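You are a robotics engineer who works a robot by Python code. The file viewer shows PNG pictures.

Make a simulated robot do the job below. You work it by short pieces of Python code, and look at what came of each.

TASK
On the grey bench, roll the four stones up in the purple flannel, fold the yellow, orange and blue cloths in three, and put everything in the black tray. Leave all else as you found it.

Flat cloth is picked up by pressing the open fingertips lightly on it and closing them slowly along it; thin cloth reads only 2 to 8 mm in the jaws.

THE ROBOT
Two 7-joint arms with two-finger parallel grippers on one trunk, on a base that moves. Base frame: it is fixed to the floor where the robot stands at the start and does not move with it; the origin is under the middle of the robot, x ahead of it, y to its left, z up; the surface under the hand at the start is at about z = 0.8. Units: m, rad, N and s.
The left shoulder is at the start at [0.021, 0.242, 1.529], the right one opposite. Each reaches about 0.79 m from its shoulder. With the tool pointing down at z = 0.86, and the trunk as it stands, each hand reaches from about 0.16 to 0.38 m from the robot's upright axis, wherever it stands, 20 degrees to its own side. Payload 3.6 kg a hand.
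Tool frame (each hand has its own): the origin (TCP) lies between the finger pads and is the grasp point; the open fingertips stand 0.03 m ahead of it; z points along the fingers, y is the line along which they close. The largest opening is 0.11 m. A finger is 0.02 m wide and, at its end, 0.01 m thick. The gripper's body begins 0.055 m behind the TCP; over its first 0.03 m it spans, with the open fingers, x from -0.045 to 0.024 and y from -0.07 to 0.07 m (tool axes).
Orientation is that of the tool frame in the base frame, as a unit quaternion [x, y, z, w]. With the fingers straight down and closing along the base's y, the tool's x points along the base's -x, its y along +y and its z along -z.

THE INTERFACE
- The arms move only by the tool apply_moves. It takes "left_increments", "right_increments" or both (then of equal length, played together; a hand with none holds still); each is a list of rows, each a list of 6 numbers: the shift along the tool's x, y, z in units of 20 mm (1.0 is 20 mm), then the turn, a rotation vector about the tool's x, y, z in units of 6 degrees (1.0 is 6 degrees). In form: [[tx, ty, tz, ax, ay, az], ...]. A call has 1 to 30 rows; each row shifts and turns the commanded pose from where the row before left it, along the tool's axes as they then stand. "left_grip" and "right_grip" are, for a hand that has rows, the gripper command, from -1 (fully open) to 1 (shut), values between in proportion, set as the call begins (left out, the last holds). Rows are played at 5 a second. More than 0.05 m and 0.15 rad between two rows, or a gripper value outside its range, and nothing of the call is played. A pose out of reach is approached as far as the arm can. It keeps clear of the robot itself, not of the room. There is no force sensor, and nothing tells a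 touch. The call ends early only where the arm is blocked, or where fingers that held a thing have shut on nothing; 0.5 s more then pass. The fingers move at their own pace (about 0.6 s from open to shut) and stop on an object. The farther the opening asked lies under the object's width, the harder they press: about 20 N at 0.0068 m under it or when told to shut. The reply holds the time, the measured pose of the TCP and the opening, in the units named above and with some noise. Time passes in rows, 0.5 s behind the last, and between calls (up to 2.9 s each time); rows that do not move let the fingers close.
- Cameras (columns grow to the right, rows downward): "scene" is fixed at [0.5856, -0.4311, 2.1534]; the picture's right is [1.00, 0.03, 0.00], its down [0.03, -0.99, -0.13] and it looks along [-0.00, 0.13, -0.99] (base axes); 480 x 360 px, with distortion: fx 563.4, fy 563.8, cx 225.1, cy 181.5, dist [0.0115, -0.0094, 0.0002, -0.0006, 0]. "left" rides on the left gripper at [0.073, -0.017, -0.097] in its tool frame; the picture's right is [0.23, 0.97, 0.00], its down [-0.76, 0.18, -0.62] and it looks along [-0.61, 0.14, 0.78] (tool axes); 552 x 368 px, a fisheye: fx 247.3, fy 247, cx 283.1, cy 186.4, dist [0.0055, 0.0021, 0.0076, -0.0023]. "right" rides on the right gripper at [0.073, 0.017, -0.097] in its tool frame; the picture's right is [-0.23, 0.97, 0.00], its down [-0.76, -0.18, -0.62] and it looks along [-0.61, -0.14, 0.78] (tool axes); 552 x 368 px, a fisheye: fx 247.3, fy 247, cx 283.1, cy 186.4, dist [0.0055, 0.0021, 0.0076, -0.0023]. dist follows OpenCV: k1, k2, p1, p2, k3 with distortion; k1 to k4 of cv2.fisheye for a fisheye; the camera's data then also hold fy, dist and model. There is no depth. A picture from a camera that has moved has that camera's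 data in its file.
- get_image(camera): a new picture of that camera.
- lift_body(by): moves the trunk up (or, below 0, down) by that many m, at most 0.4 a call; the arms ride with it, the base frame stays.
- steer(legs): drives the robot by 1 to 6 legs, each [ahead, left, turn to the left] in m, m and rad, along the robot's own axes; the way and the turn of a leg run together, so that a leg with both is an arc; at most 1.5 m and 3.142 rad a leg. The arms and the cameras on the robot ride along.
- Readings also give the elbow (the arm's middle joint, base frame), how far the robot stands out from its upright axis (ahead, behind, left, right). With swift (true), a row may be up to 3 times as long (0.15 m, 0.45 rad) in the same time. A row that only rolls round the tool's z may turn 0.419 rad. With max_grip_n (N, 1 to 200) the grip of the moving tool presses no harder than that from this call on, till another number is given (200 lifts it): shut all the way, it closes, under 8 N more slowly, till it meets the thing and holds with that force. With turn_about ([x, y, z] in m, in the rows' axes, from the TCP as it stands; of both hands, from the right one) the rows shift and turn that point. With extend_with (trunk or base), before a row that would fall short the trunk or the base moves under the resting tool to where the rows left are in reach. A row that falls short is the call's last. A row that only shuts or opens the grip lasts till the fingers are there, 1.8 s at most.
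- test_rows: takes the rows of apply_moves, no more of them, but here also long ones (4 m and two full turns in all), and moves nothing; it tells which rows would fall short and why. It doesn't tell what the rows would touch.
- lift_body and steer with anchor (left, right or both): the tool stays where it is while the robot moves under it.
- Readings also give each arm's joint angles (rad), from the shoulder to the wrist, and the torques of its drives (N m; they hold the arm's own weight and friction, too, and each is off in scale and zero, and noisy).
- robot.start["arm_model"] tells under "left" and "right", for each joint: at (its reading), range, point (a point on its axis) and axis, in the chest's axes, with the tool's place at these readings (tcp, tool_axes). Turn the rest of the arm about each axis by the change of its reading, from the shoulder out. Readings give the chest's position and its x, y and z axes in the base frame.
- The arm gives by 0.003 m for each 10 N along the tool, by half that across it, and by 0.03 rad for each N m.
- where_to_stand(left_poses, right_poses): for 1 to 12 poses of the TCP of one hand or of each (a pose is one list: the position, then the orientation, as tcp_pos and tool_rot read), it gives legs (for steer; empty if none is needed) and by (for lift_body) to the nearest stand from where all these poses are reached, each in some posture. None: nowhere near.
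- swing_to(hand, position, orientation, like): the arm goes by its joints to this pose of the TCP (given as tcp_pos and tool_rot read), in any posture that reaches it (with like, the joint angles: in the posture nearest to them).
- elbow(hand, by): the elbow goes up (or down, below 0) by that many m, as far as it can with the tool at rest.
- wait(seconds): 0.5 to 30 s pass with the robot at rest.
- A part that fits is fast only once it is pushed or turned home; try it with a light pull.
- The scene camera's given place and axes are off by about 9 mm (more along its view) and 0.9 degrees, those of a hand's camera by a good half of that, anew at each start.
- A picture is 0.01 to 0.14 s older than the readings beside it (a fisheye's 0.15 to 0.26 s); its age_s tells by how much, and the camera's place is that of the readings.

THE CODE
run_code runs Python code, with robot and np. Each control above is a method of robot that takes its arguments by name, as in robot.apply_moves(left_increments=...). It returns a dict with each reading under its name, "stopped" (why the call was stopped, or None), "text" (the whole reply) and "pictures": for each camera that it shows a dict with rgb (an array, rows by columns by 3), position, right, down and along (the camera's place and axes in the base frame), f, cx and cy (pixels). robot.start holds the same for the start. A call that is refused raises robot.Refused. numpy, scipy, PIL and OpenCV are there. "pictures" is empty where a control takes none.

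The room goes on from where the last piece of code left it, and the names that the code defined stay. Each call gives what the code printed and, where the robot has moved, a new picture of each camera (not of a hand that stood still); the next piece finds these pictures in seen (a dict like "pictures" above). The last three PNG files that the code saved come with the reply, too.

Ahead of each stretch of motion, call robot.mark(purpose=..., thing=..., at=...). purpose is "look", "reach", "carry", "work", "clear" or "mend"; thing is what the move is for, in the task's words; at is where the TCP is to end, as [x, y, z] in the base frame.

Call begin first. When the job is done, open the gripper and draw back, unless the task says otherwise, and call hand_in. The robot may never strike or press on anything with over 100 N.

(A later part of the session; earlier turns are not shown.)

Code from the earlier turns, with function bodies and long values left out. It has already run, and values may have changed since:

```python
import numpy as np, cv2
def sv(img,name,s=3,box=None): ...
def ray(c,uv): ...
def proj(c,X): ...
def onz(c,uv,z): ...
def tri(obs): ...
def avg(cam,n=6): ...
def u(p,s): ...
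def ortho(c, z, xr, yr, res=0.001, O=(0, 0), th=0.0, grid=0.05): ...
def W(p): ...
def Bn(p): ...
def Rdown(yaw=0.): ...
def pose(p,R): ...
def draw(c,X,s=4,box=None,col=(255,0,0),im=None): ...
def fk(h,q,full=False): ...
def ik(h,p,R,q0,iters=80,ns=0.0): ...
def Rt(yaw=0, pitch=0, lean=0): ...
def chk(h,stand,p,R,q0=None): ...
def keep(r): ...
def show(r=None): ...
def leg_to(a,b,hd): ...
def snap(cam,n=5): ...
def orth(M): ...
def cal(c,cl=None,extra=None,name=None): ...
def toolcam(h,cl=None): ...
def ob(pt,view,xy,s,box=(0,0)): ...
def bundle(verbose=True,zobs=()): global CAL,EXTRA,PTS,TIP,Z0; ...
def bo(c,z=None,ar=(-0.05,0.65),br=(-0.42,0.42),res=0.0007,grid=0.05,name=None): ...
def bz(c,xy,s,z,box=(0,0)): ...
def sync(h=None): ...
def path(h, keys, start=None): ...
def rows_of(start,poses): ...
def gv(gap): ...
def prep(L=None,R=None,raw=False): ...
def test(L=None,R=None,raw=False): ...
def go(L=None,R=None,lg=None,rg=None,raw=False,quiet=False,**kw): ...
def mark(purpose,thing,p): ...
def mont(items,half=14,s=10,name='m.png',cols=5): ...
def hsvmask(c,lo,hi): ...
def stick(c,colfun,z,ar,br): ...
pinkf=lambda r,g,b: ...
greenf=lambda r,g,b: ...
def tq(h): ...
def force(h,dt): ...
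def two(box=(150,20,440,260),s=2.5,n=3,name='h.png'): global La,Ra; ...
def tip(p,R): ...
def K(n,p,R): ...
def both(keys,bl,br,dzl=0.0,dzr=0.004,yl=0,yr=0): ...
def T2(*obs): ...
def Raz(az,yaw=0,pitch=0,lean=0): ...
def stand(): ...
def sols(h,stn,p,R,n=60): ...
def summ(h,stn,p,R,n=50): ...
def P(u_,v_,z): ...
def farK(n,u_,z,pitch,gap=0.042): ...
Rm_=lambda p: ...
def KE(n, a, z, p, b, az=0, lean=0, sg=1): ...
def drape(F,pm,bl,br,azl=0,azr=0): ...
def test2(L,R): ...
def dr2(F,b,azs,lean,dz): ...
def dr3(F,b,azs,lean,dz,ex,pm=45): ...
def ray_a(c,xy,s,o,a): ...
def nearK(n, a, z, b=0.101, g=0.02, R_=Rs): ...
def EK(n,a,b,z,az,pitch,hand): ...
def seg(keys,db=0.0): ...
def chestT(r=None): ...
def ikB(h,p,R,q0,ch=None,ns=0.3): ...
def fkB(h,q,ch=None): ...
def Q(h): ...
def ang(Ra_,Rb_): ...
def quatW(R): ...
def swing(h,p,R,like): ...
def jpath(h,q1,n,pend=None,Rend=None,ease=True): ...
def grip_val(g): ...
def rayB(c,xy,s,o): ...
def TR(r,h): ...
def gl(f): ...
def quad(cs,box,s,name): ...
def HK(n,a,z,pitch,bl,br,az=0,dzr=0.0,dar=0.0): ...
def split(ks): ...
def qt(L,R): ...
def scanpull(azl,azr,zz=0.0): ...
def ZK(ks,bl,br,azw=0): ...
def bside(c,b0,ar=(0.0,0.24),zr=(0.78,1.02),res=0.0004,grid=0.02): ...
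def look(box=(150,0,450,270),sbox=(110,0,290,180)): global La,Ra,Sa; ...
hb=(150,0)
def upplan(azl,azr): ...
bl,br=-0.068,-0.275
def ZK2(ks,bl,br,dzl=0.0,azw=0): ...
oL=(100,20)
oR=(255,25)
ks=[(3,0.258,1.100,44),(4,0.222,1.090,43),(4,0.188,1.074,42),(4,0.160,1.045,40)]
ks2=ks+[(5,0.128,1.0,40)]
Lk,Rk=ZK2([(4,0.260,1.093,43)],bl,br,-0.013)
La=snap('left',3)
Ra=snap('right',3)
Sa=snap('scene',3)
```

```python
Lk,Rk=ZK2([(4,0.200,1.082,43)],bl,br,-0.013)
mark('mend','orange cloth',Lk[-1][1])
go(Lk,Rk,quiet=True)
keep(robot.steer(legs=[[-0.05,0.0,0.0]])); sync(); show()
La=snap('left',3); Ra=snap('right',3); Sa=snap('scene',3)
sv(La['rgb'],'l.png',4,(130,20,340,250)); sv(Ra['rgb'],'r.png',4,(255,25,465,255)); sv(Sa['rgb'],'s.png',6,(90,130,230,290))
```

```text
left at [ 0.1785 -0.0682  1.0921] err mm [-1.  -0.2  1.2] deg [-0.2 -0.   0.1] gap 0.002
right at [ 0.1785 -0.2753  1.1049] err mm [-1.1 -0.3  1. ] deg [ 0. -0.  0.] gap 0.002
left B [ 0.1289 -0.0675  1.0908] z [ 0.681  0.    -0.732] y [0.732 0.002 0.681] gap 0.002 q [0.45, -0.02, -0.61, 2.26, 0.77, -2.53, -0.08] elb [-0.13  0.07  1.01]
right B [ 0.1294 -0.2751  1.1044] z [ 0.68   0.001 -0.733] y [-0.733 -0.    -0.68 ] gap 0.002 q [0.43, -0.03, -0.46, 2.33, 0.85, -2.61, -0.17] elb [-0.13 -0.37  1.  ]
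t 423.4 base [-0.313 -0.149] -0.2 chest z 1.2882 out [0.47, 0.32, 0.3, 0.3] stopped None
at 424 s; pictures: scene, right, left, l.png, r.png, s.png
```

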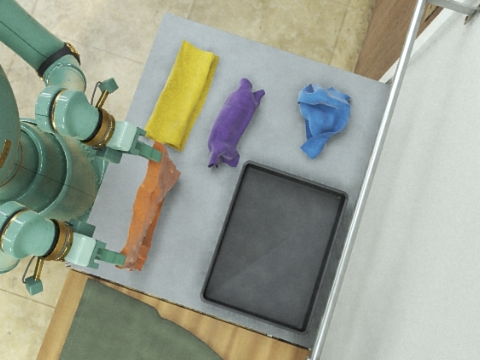

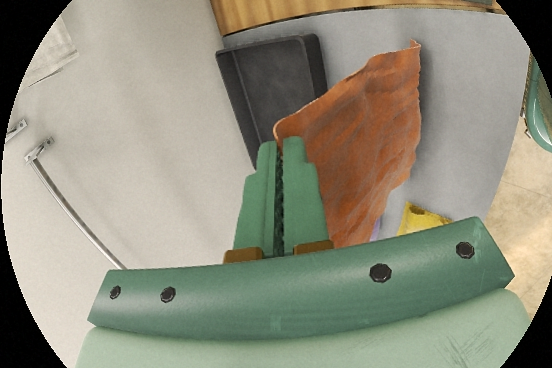

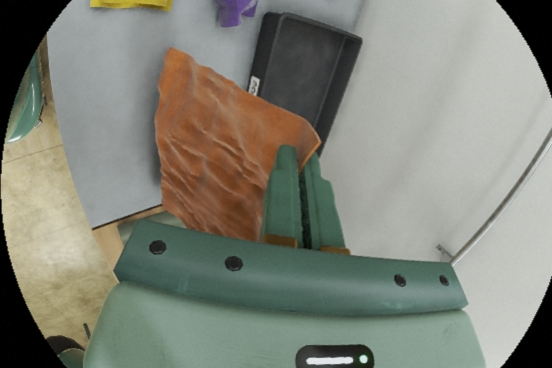

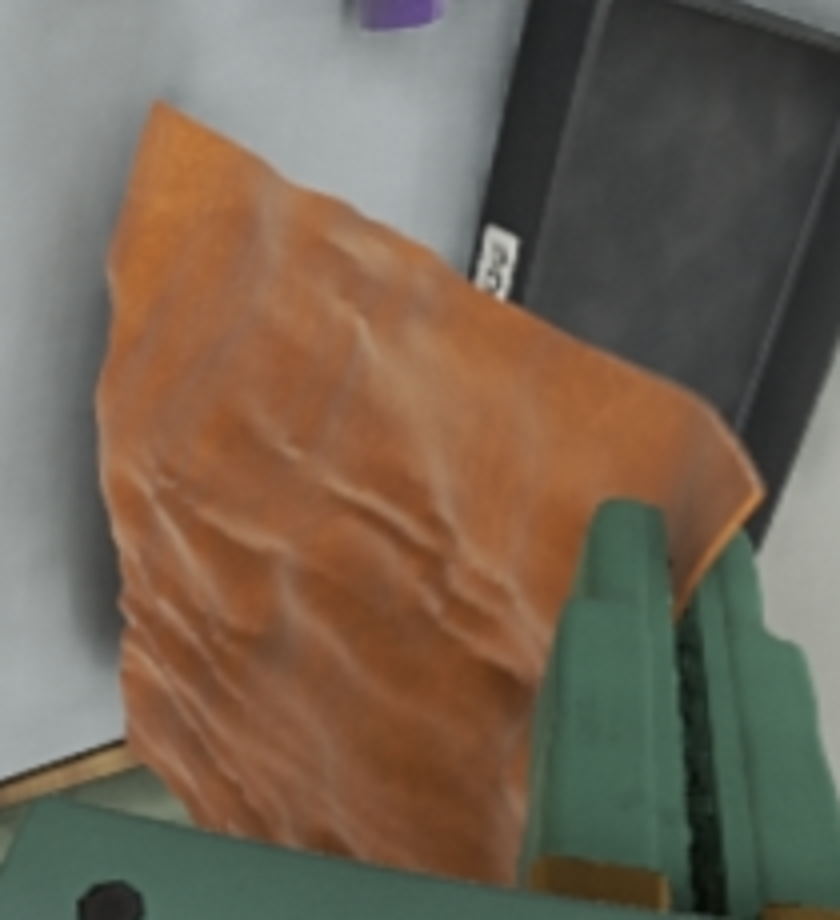

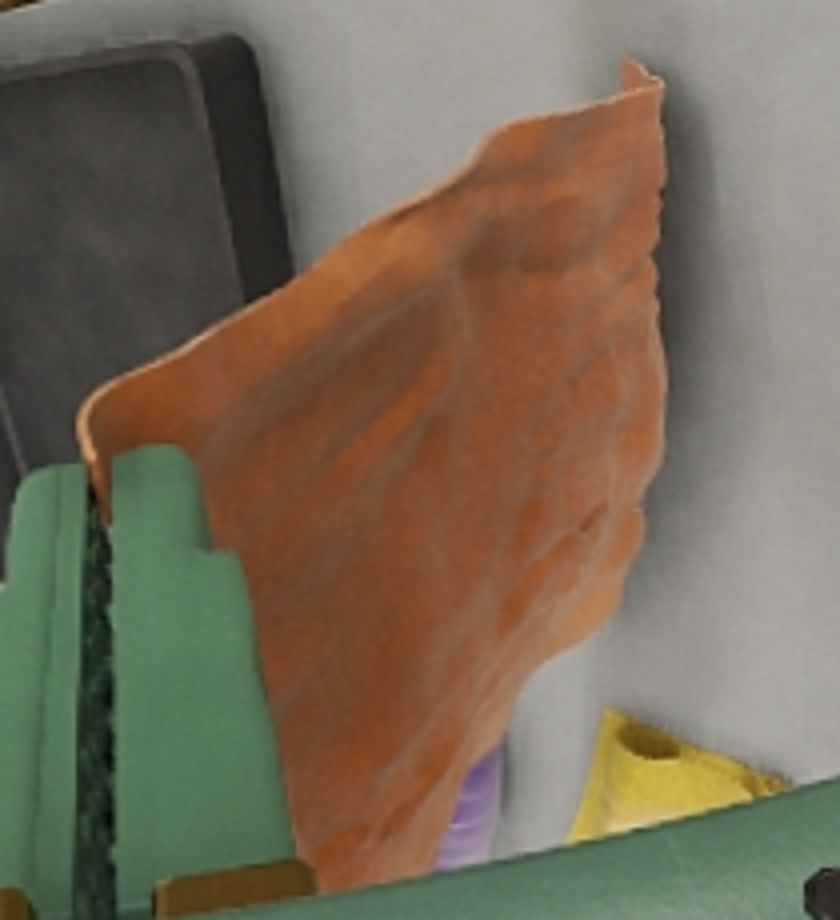

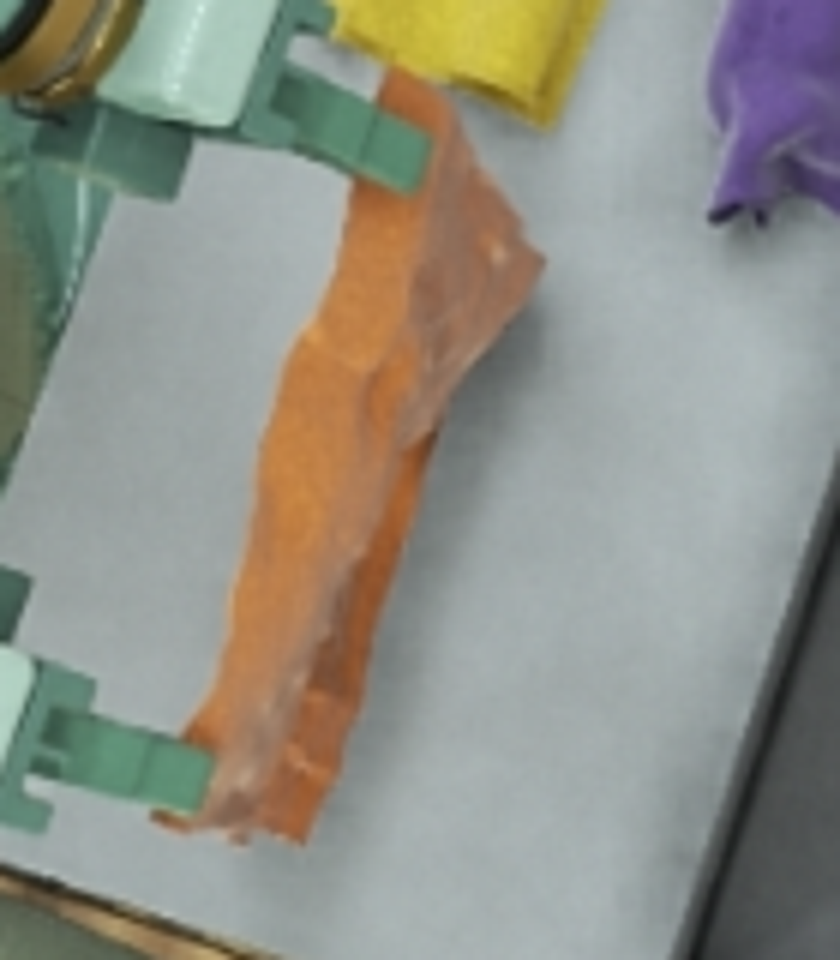

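```python
print(np.round(bz(Sa,[(545,262),(435,440),(360,700),(305,843)],6,0.803,(90,130)),3).tolist())
Lk,Rk=ZK2([(5,0.108,1.045,38),(5,0.062,1.002,31)],bl,br,-0.009)
t=qt(Lk,Rk); print(t)
if 'every row' in t:
    mark('work','orange cloth',Lk[-1][1])
    go(Lk,Rk); look(sbox=(60,130,240,310))
```

```text
[[0.173, -0.049, 0.803], [0.154, -0.131, 0.803], [0.16, -0.238, 0.803], [0.158, -0.298, 0.803]]
every row is in reach
left at [ 0.0466 -0.0686  1.0193] err mm [ 0.1 -0.6  0.6] deg [-0.1  0.  -0.1] gap 0.002
right at [ 0.0461 -0.2748  1.0277] err mm [-0.5  0.2 -0. ] deg [ 0.2 -0.1  0.1] gap 0.002
left B [ 0.0466 -0.0686  1.0193] z [ 0.514 -0.003 -0.858] y [ 0.858 -0.001  0.514] gap 0.002 q [0.15, -0.05, -0.64, 2.36, 0.75, -2.62, -0.05] elb [-0.22  0.06  0.98]
right B [ 0.0461 -0.2748  1.0277] z [ 0.516  0.004 -0.857] y [-0.857 -0.001 -0.516] gap 0.002 q [0.12, -0.04, -0.5, 2.45, 0.83, -2.66, -0.14] elb [-0.22 -0.37  0.98]
t 427.4 base [-0.313 -0.149] -0.2 chest z 1.2882 out [0.38, 0.32, 0.3, 0.3] stopped None
at 428 s; pictures: scene, right, left, h.png, s.png
```

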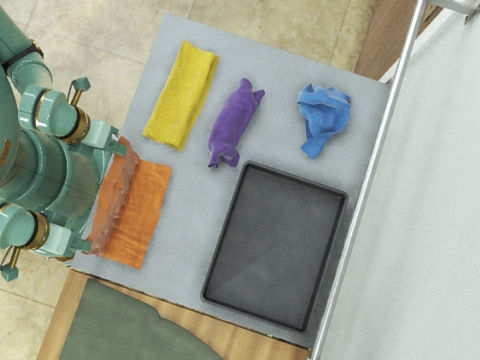

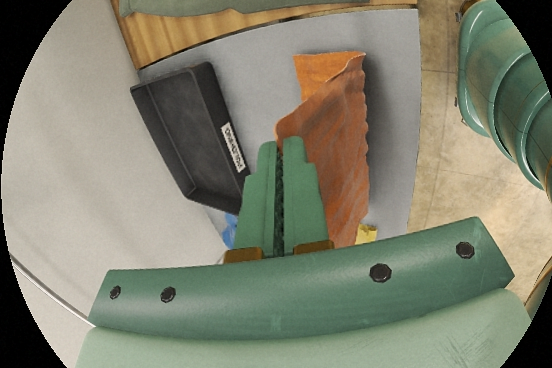

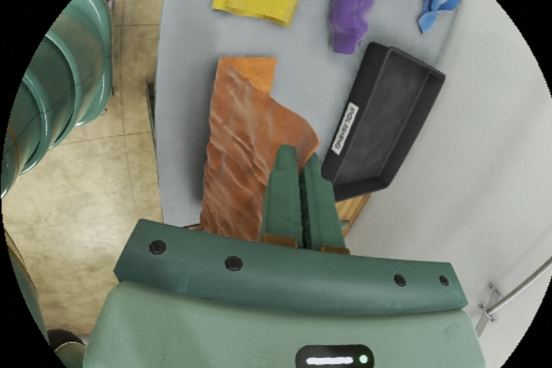

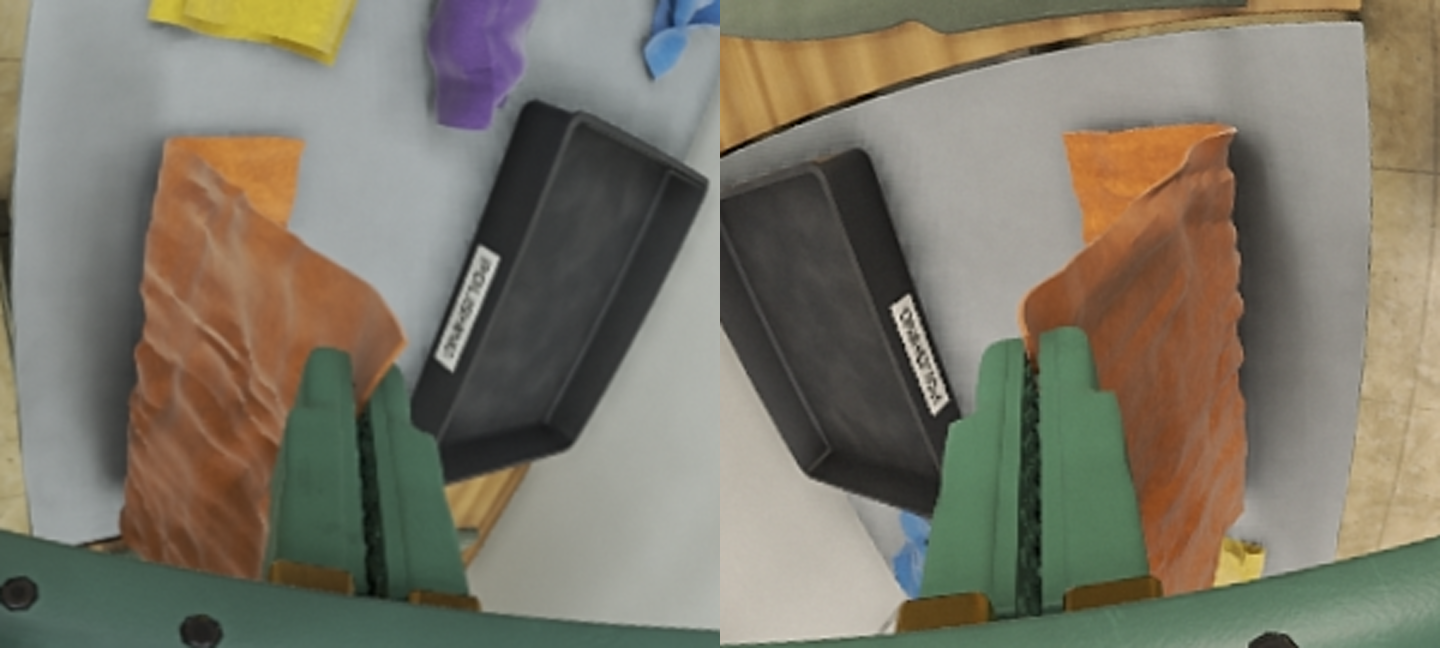

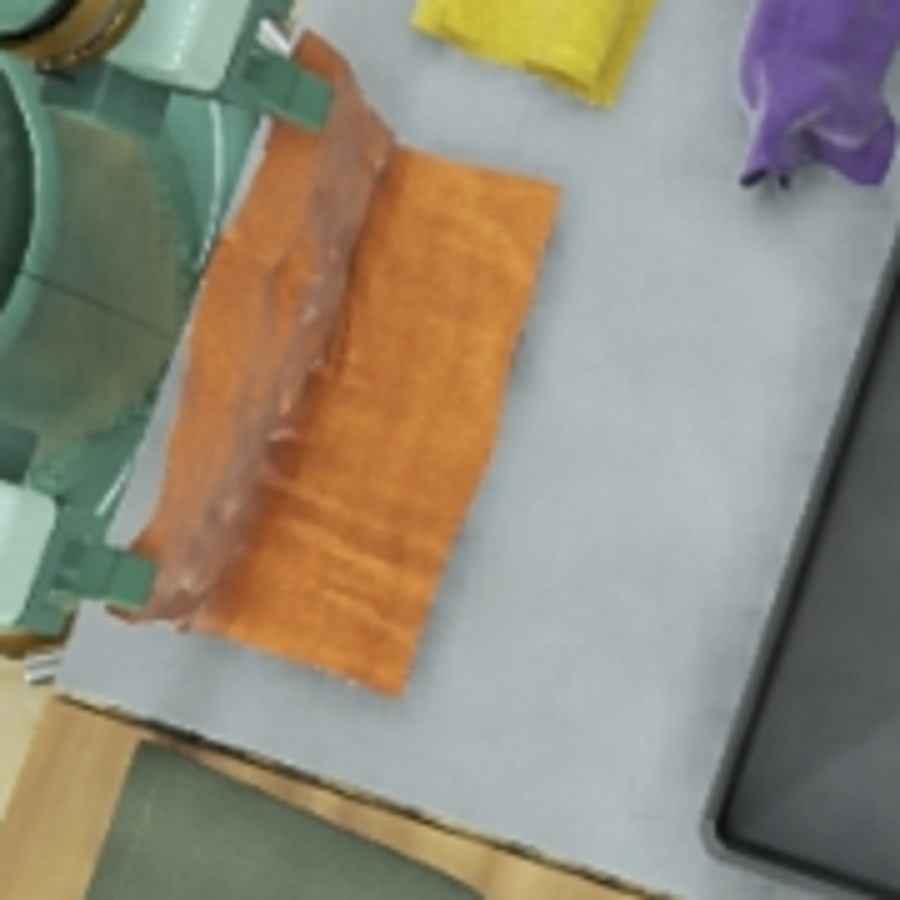

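```python
hs=np.array(bz(Sa,[(561,187),(495,450),(440,570),(403,696)],5,0.802,(60,130))); print(np.round(hs,3).tolist())
print(np.round(bz(La,[(304,140)],2.4,0.802,hb),3),np.round(bz(Ra,[(1063-720,133)],2.4,0.802,hb),3))
hem=hs[:,0].mean(); print(hem)
ks=[(6,hem-0.046,0.953,13),(7,hem+0.012,0.901,0)]
Lk,Rk=ZK2(ks,bl,br,-0.009)
t=qt(Lk,Rk); print(t)
if 'every row' in t:
    mark('work','orange cloth',Lk[-1][1])
    go(Lk,Rk); look(sbox=(60,130,240,310))
```

```text
[[0.148, -0.041, 0.802], [0.159, -0.172, 0.802], [0.153, -0.234, 0.802], [0.156, -0.295, 0.802]]
[[ 0.148 -0.045  0.802]] [[ 0.164 -0.296  0.802]]
0.1542245260870098
every row is in reach
left at [ 0.1659 -0.0679  0.9217] err mm [-0.3  0.1 -0.3] deg [-0.1 -0.3  0.1] gap 0.002
right at [ 0.166  -0.2756  0.9311] err mm [-0.2 -0.6  0.1] deg [ 0.  -0.3 -0. ] gap 0.002
left B [ 0.1659 -0.0679  0.9217] z [ 0.006 -0.002 -1.   ] y [1.    0.002 0.006] gap 0.002 q [0.59, -0.08, -0.42, 1.45, 1.16, -2.54, -0.09] elb [-0.09  0.05  1.03]
right B [ 0.166  -0.2756  0.9311] z [ 0.006  0.001 -1.   ] y [-1.     0.001 -0.006] gap 0.002 q [0.91, 0.38, -1.02, 1.53, 1.61, -2.12, 0.06] elb [-0.03 -0.49  1.1 ]
t 432.5 base [-0.313 -0.149] -0.2 chest z 1.2881 out [0.53, 0.32, 0.3, 0.41] stopped None
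at 433 s; pictures: scene, right, left, h.png, s.png
```

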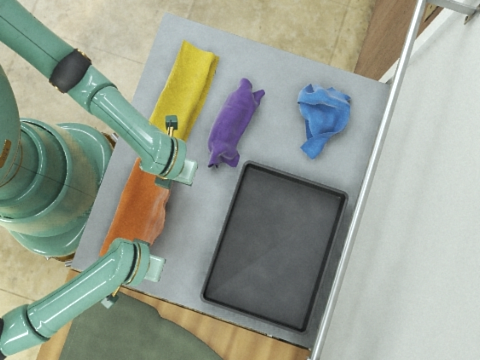

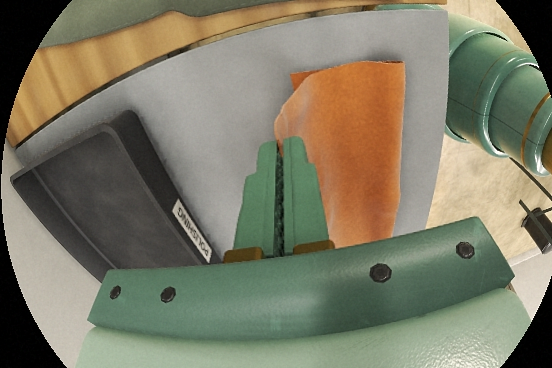

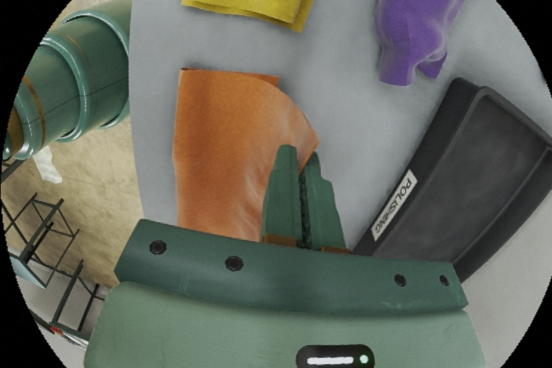

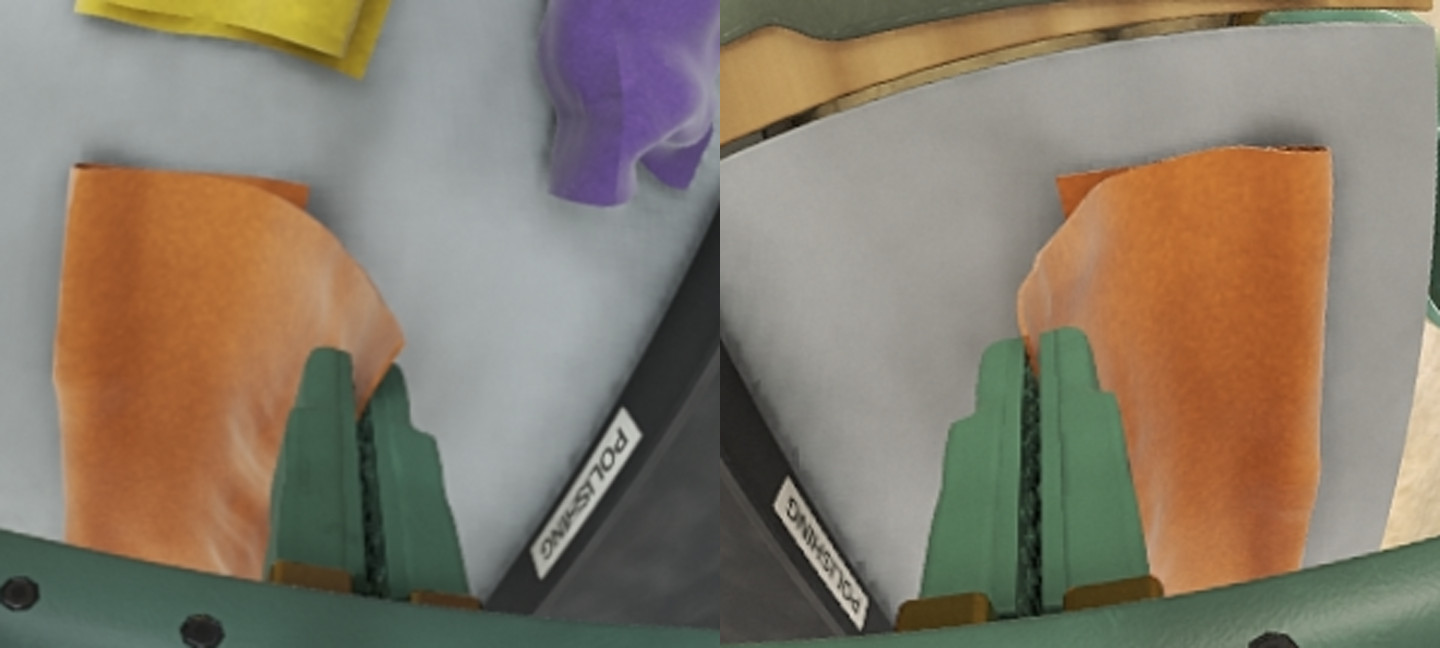

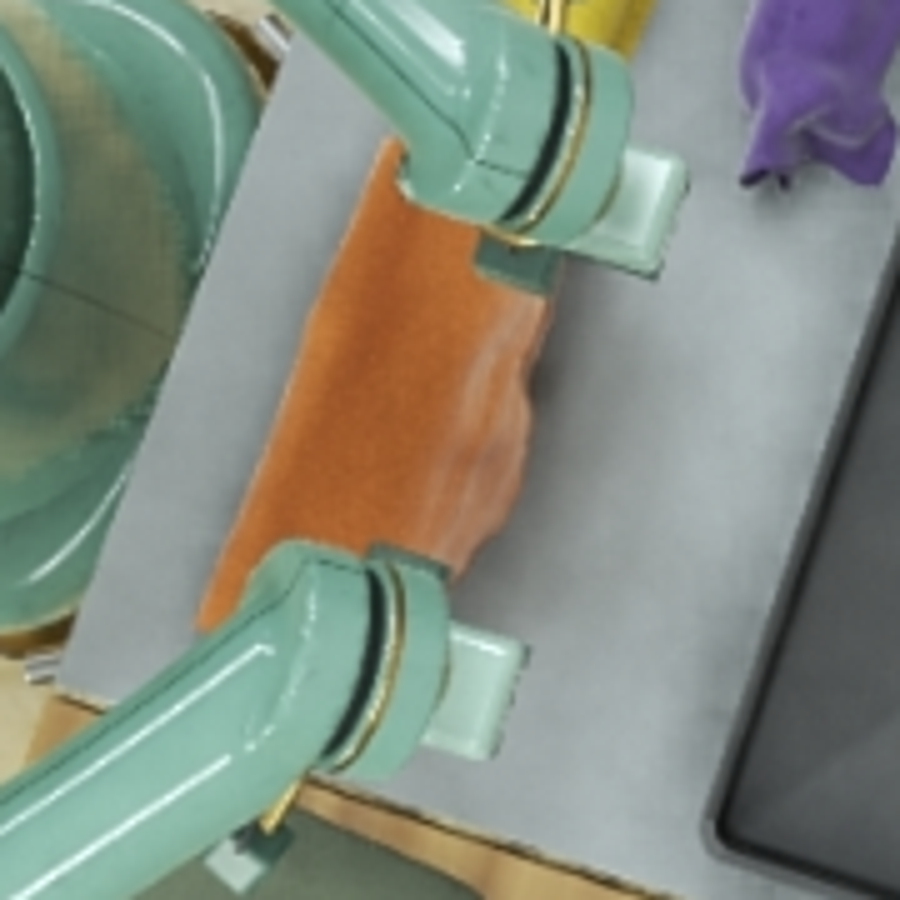

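```python
print('L',np.round(bz(La,[(75,165),(54,370),(65,520),(308,185)],2.4,0.806,hb),3).tolist())
print('R',np.round(bz(Ra,[(1331-720,149),(1326-720,350),(1305-720,560),(1057-720,178)],2.4,0.806,hb),3).tolist())
f1=np.array(bz(Sa,[(388,140),(308,320),(250,490),(197,628)],5,0.806,(60,130))); print('S',np.round(f1,3).tolist())
f=f1[:,0].mean(); print(f)
ks=[(5,f+0.068,0.861,18),(4,f+0.039,0.835,34),(4,f+0.019,0.824,47)]
Lk=[K(n,np.array([a+0.006*w,bl,z-0.006*(1-w)]),Raz(0,-90,pt)) for (n,a,z,pt),w in zip(ks,[0.3,0.7,1])]
Rk=[K(n,np.array([a,br,z]),Raz(0,90,pt)) for n,a,z,pt in ks]
t=qt(Lk,Rk); print(t)
if 'every row' in t and abs(f-0.054)<0.008:
    mark('work','orange cloth',Lk[-1][1])
    go(Lk,Rk); look(sbox=(60,130,240,310))
```

```text
L [[0.059, -0.048, 0.806], [0.052, -0.142, 0.806], [0.053, -0.24, 0.806], [0.146, -0.041, 0.806]]
R [[0.052, -0.294, 0.806], [0.056, -0.206, 0.806], [0.058, -0.066, 0.806], [0.156, -0.298, 0.806]]
S [[0.062, -0.046, 0.806], [0.055, -0.141, 0.806], [0.056, -0.226, 0.806], [0.054, -0.295, 0.806]]
0.05660317335438584
every row is in reach
left at [ 0.0593 -0.0683  0.8444] err mm [-0.4 -0.3 -0.1] deg [ 0.1 -0.  -0.2] gap 0.002
right at [ 0.0528 -0.2751  0.8448] err mm [-0.9 -0.1  0.3] deg [ 0.1  0.1 -0.1] gap 0.002
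left B [ 0.0593 -0.0683  0.8444] z [ 0.732 -0.001 -0.682] y [ 0.682 -0.004  0.732] gap 0.002 q [0.15, 0.38, -1.03, 1.91, -0.06, -1.47, 0.03] elb [-0.23  0.18  0.99]
right B [ 0.0528 -0.2751  0.8448] z [ 0.73   0.001 -0.683] y [-0.683  0.003 -0.73 ] gap 0.002 q [0.38, 0.6, -1.32, 1.98, 0.08, -1.56, 0.35] elb [-0.17 -0.55  1.03]
t 436.2 base [-0.313 -0.149] -0.2 chest z 1.2883 out [0.4, 0.32, 0.4, 0.46] stopped None
at 436 s; pictures: scene, right, left, h.png, s.png
```

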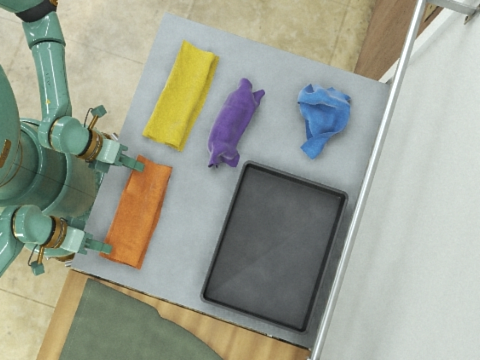

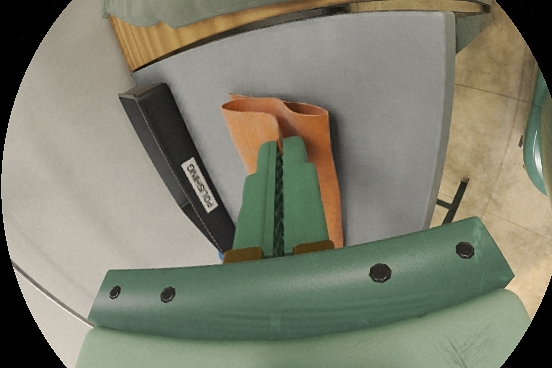

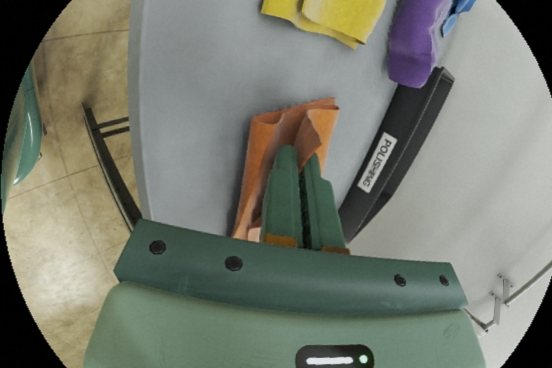

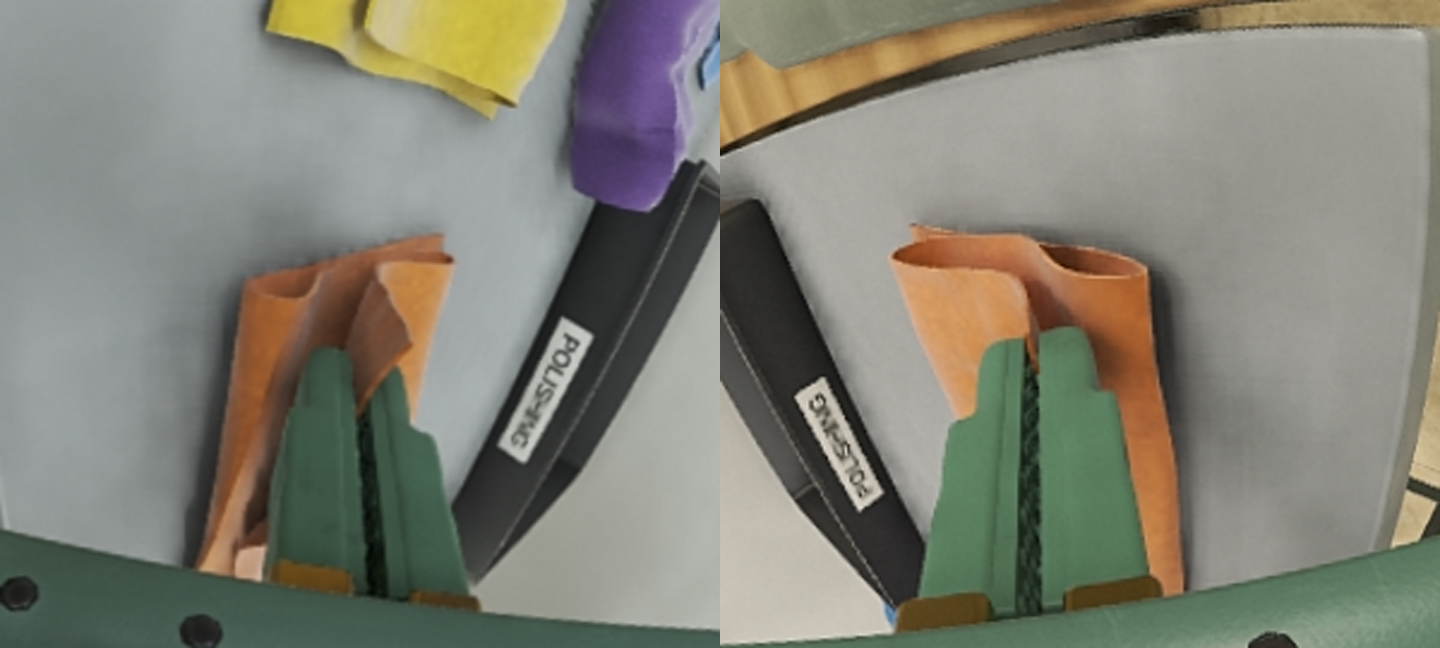

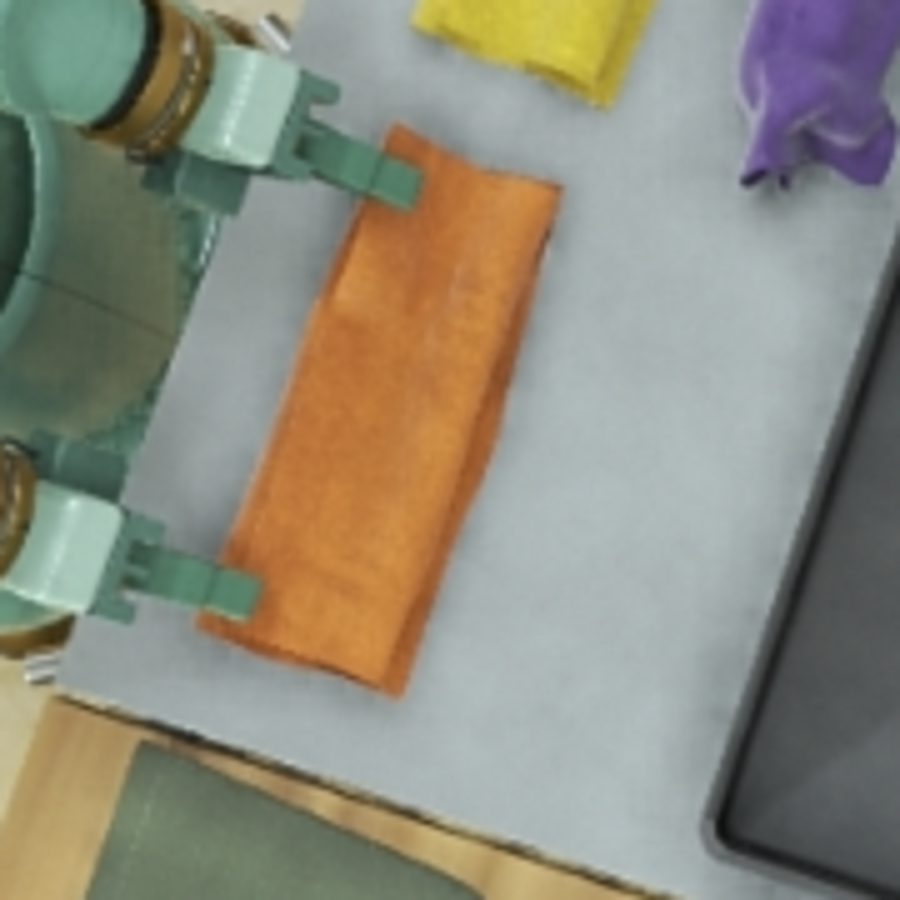

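```python
mark('clear','orange cloth',np.array([0.02,bl,0.89]))
Lk=[K(3,np.array([0.078,bl,0.829]),Raz(0,-90,47)),K(4,np.array([0.048,bl,0.843]),Raz(0,-90,47)),K(4,np.array([0.045,bl,0.885]),Raz(0,-90,47))]
Rk=[K(3,np.array([0.072,br,0.829]),Raz(0,90,47)),K(4,np.array([0.046,br,0.843]),Raz(0,90,47)),K(4,np.array([0.045,br,0.885]),Raz(0,90,47))]
print(qt(Lk,Rk))
go(Lk,Rk,lg=0.016,rg=0.016,quiet=True); look(sbox=(60,130,240,310))
Sb=snap('scene',12); sv(Sb['rgb'],'b.png',11,(285,75,365,168))
```

```text
every row is in reach
left at [ 0.0228 -0.0682  0.9048] err mm [-0.3 -0.2 -0.7] deg [ 0.1  0.  -0.2] gap 0.016
right at [ 0.0225 -0.2755  0.9054] err mm [-0.6 -0.5 -0.1] deg [-0.2  0.  -0.1] gap 0.0159
at 439 s; pictures: scene, right, left, h.png, s.png, b.png
```

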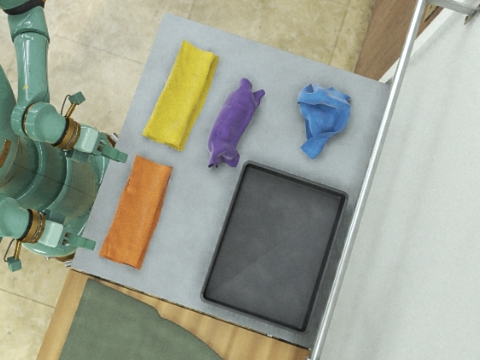

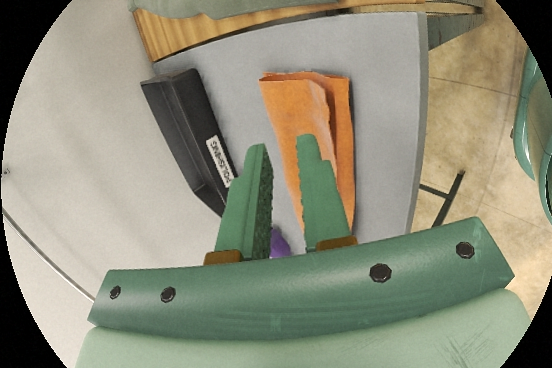

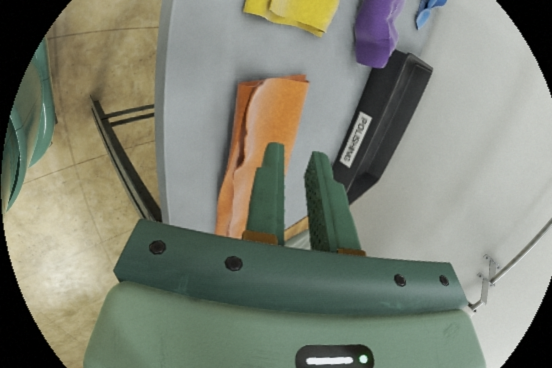

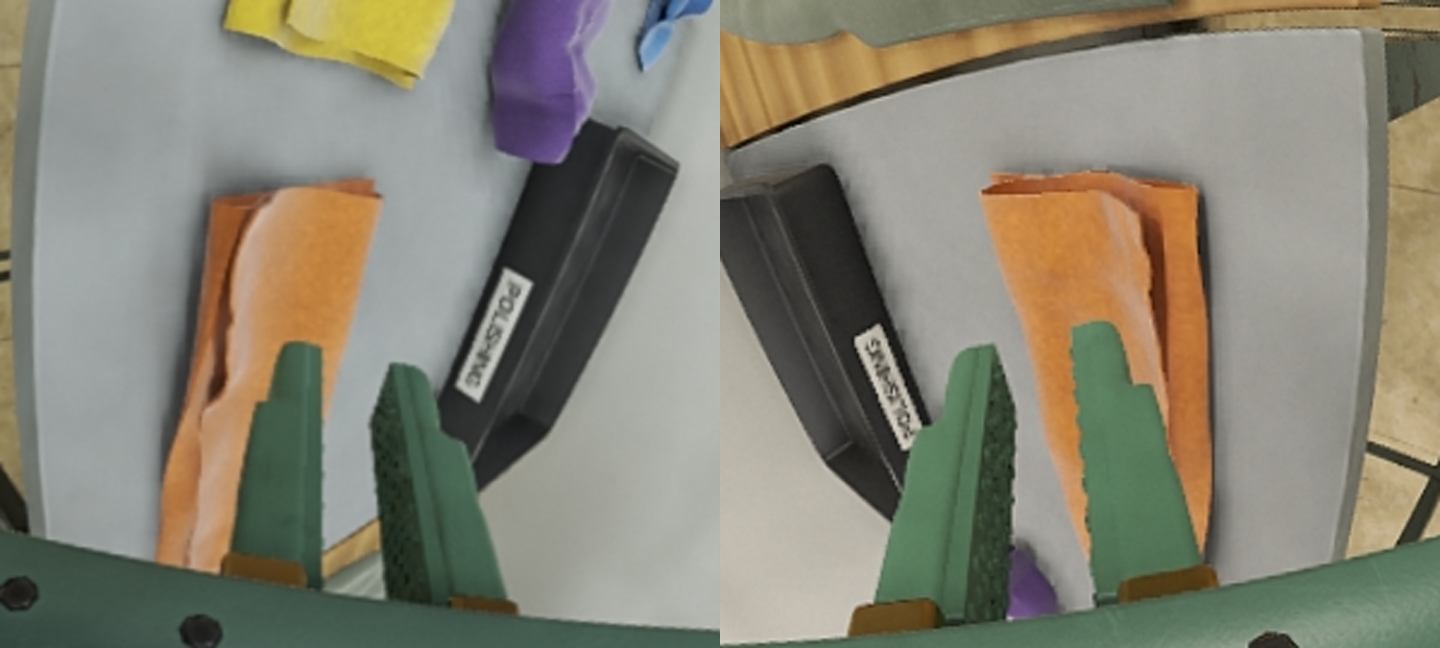

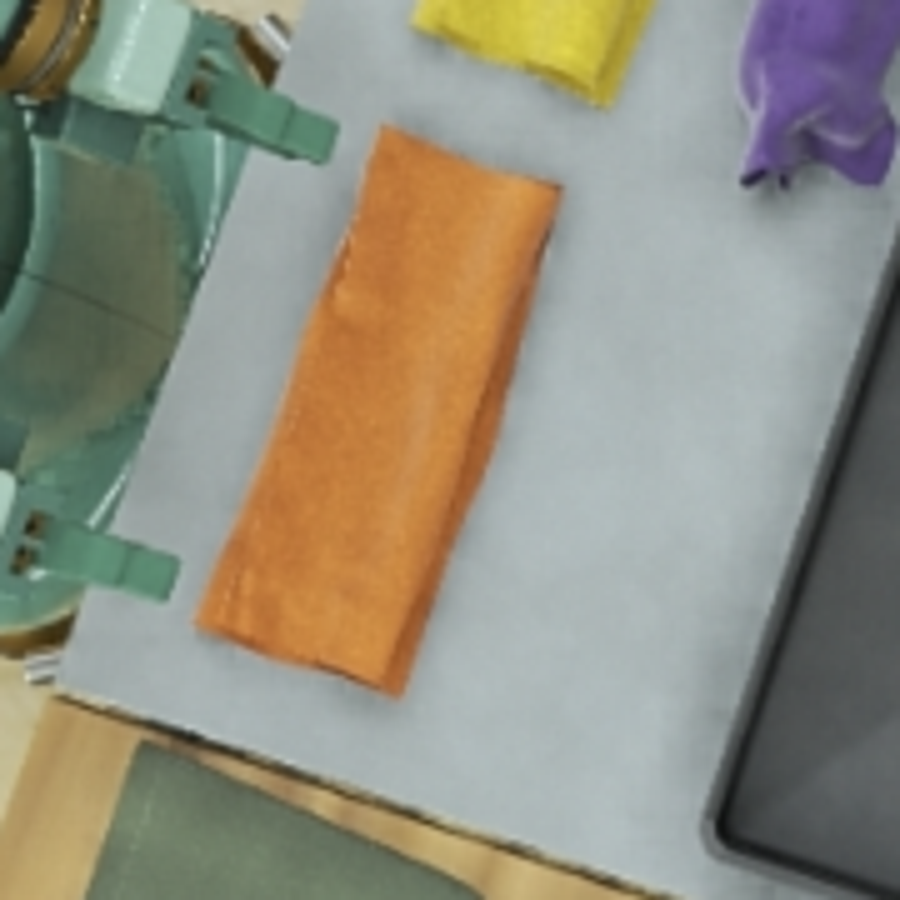

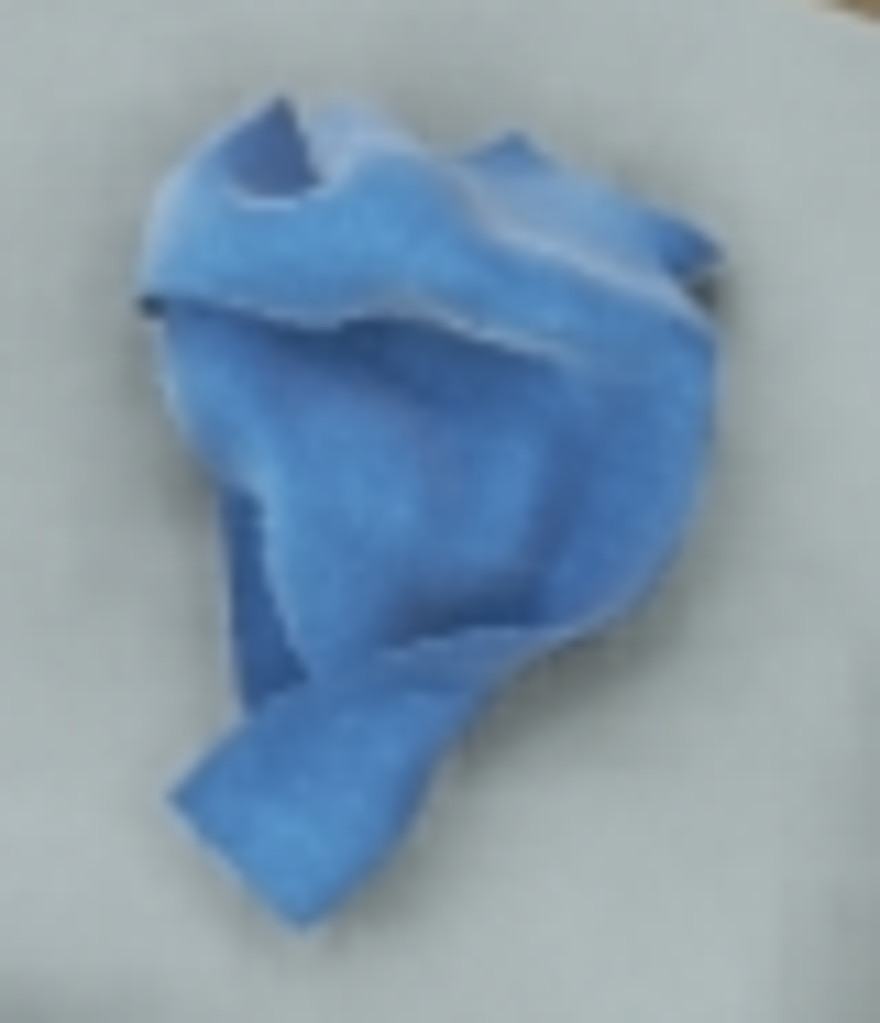

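```python
sh=np.array([-0.212+0.313,0.02+0.149,0])
Lk=[K(12,np.array([0.335,0.27,0.935])-sh,Raz(0,-90,52))]
Rk=[K(12,np.array([0.27,-0.04,0.97])-sh,Raz(15,90,55))]
t=qt(Lk,Rk); print(t)
if 'every row' in t:
    mark('reach','blue cloth',np.array([0.31,0.27,0.95]))
    go(Lk,Rk,lg=0.04,rg=0.04,quiet=True)
    keep(robot.steer(legs=[leg_to(-0.212,0.02,0)])); sync(); show()
    La=snap('left',6); Ra=snap('right',6); Sa=snap('scene',6)
```

```text
every row is in reach
left at [0.21   0.1012 0.9535] err mm [-0.4  0.2  0. ] deg [ 0.2  0.3 -0.1] gap 0.04
right at [ 0.1441 -0.2152  0.9875] err mm [-1.2  0.1  0.3] deg [ 0.1 -0.2  0.1] gap 0.0399
left B [0.3101 0.2689 0.954 ] z [ 0.788  0.001 -0.615] y [0.615 0.004 0.788] gap 0.04 q [0.42, 0.75, -0.73, 1.93, 0.43, -1.21, -0.29] elb [-0.06  0.46  1.07]
right B [ 0.246  -0.0477  0.9877] z [ 0.791  0.219 -0.571] y [-0.551 -0.15  -0.821] gap 0.0399 q [0.69, 0.54, -1.23, 2.11, 0.38, -1.53, 0.0] elb [ 0.01 -0.36  1.06]
t 443.6 base [-0.209  0.018] 0.4 chest z 1.2885 out [0.56, 0.31, 0.52, 0.45] stopped None
at 444 s; pictures: scene, right, left
```

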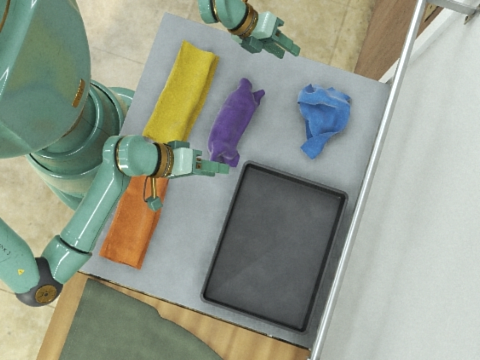

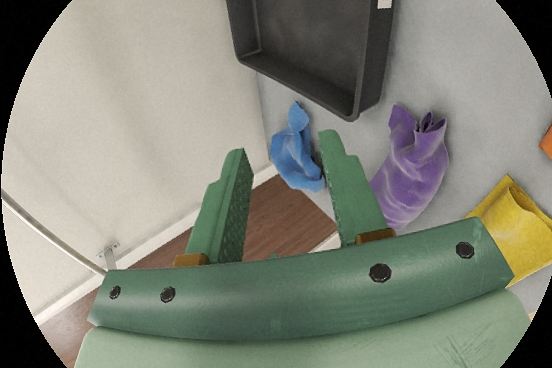

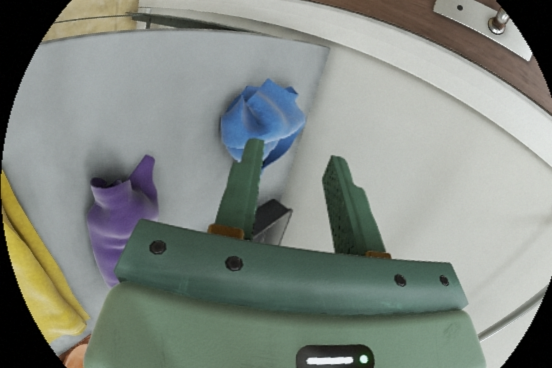

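```python
La=snap('left',12); Ra=snap('right',12)
def sharp(c):
    im=np.clip(c['rgb'],0,255).astype(np.float32); return np.clip(im+0.8*(im-cv2.GaussianBlur(im,(0,0),1.2)),0,255)
sv(sharp(La),'l.png',10,(212,70,312,175)); sv(sharp(Ra),'r.png',10,(255,92,345,200))
```

```text
at 444 s; pictures: l.png, r.png
```

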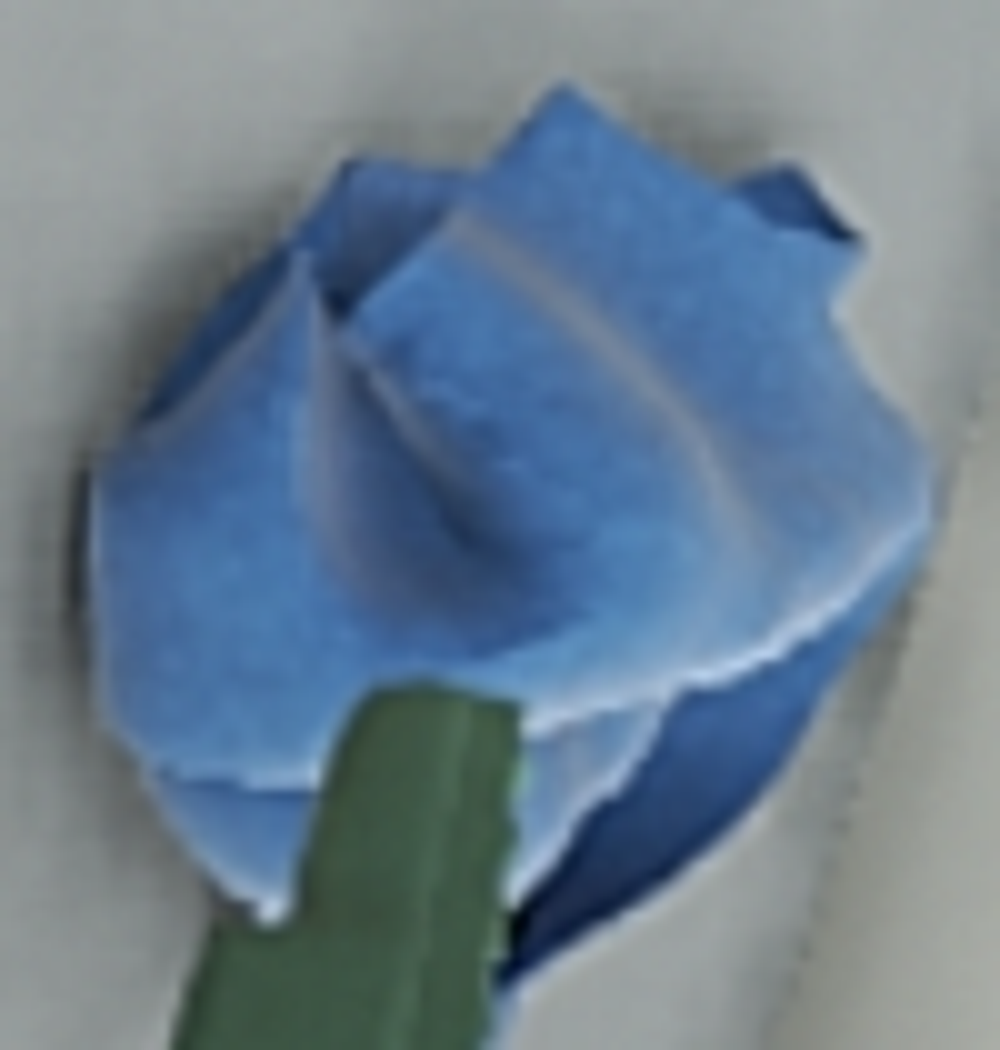

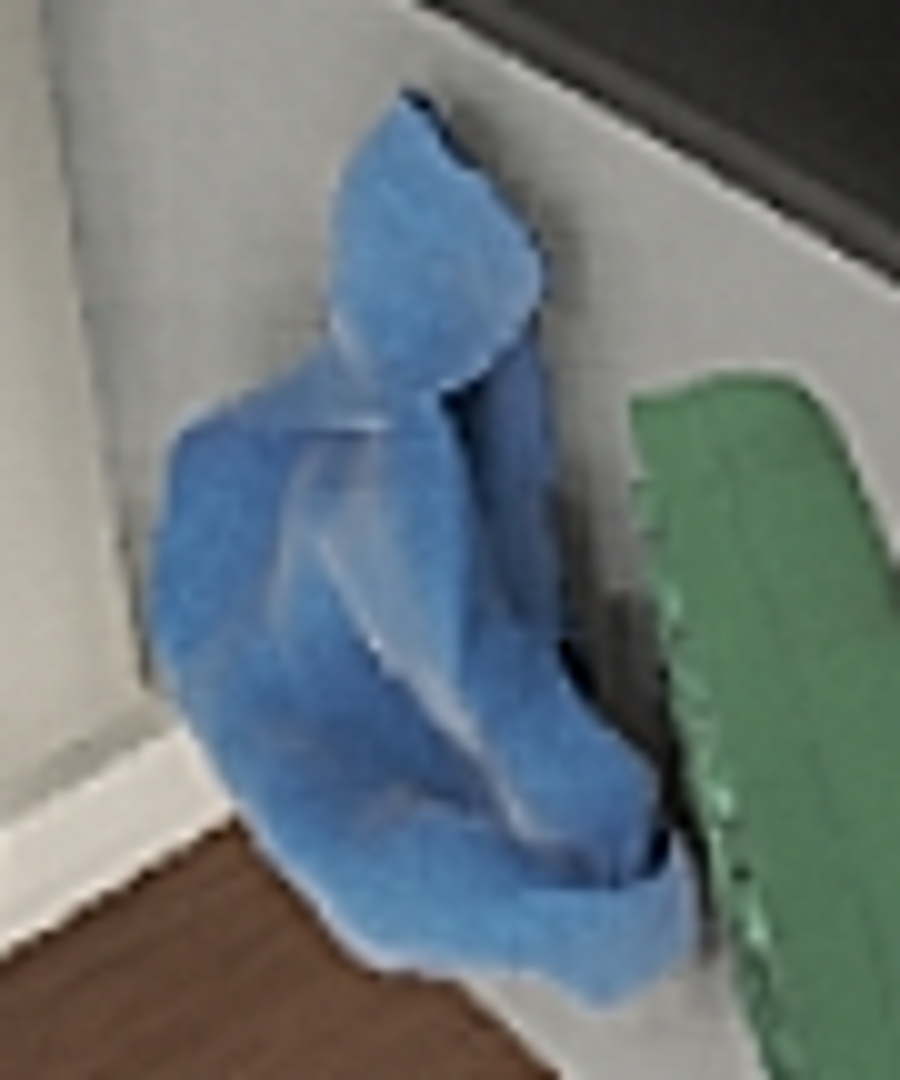

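```python
oL=(212,70); oR=(255,92); oB=(285,75)
print('C2',T2((La,(565,85),10,oL),(Sb,(515,133),11,oB)))
print('crest',T2((La,(300,250),10,oL),(Sb,(283,95),11,oB)))
print('far',T2((La,(860,243),10,oL),(Sb,(725,258),11,oB)))
print('near left',T2((La,(105,720),10,oL),(Sb,(140,298),11,oB)), T2((Ra,(668,865),10,oR),(Sb,(140,298),11,oB)))
print('tab apex',T2((Ra,(405,92),10,oR),(Sb,(302,932),11,oB)))
print('C1',T2((Ra,(541,255),10,oR),(Sb,(168,797),11,oB)))
print('tab notch',T2((Ra,(440,395),10,oR),(Sb,(310,682),11,oB)))
print('lower notch',T2((Ra,(535,320),10,oR),(Sb,(245,720),11,oB)))
print('ridge',T2((Ra,(465,680),10,oR),(Sb,(260,490),11,oB)))
```

```text
C2 (array([0.4583, 0.2717, 0.8028]), [0.0024, 0.0024])
crest (array([0.4047, 0.2594, 0.8148]), [0.0025, 0.0025])
far (array([0.5089, 0.2521, 0.8202]), [0.0029, 0.0029])
near left (array([0.3871, 0.2047, 0.8141]), [0.0032, 0.0032]) (array([0.3924, 0.2036, 0.8169]), [0.0038, 0.0038])
tab apex (array([0.4673, 0.0786, 0.8124]), [0.0031, 0.0031])
C1 (array([0.432 , 0.0963, 0.8126]), [0.0056, 0.0056])
tab notch (array([0.4527, 0.1311, 0.819 ]), [0.0035, 0.0035])
lower notch (array([0.4443, 0.1205, 0.8035]), [0.0058, 0.0058])
ridge (array([0.4265, 0.166 , 0.837 ]), [0.0009, 0.0009])
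at 444 s; pictures: none, as the robot has not moved
```

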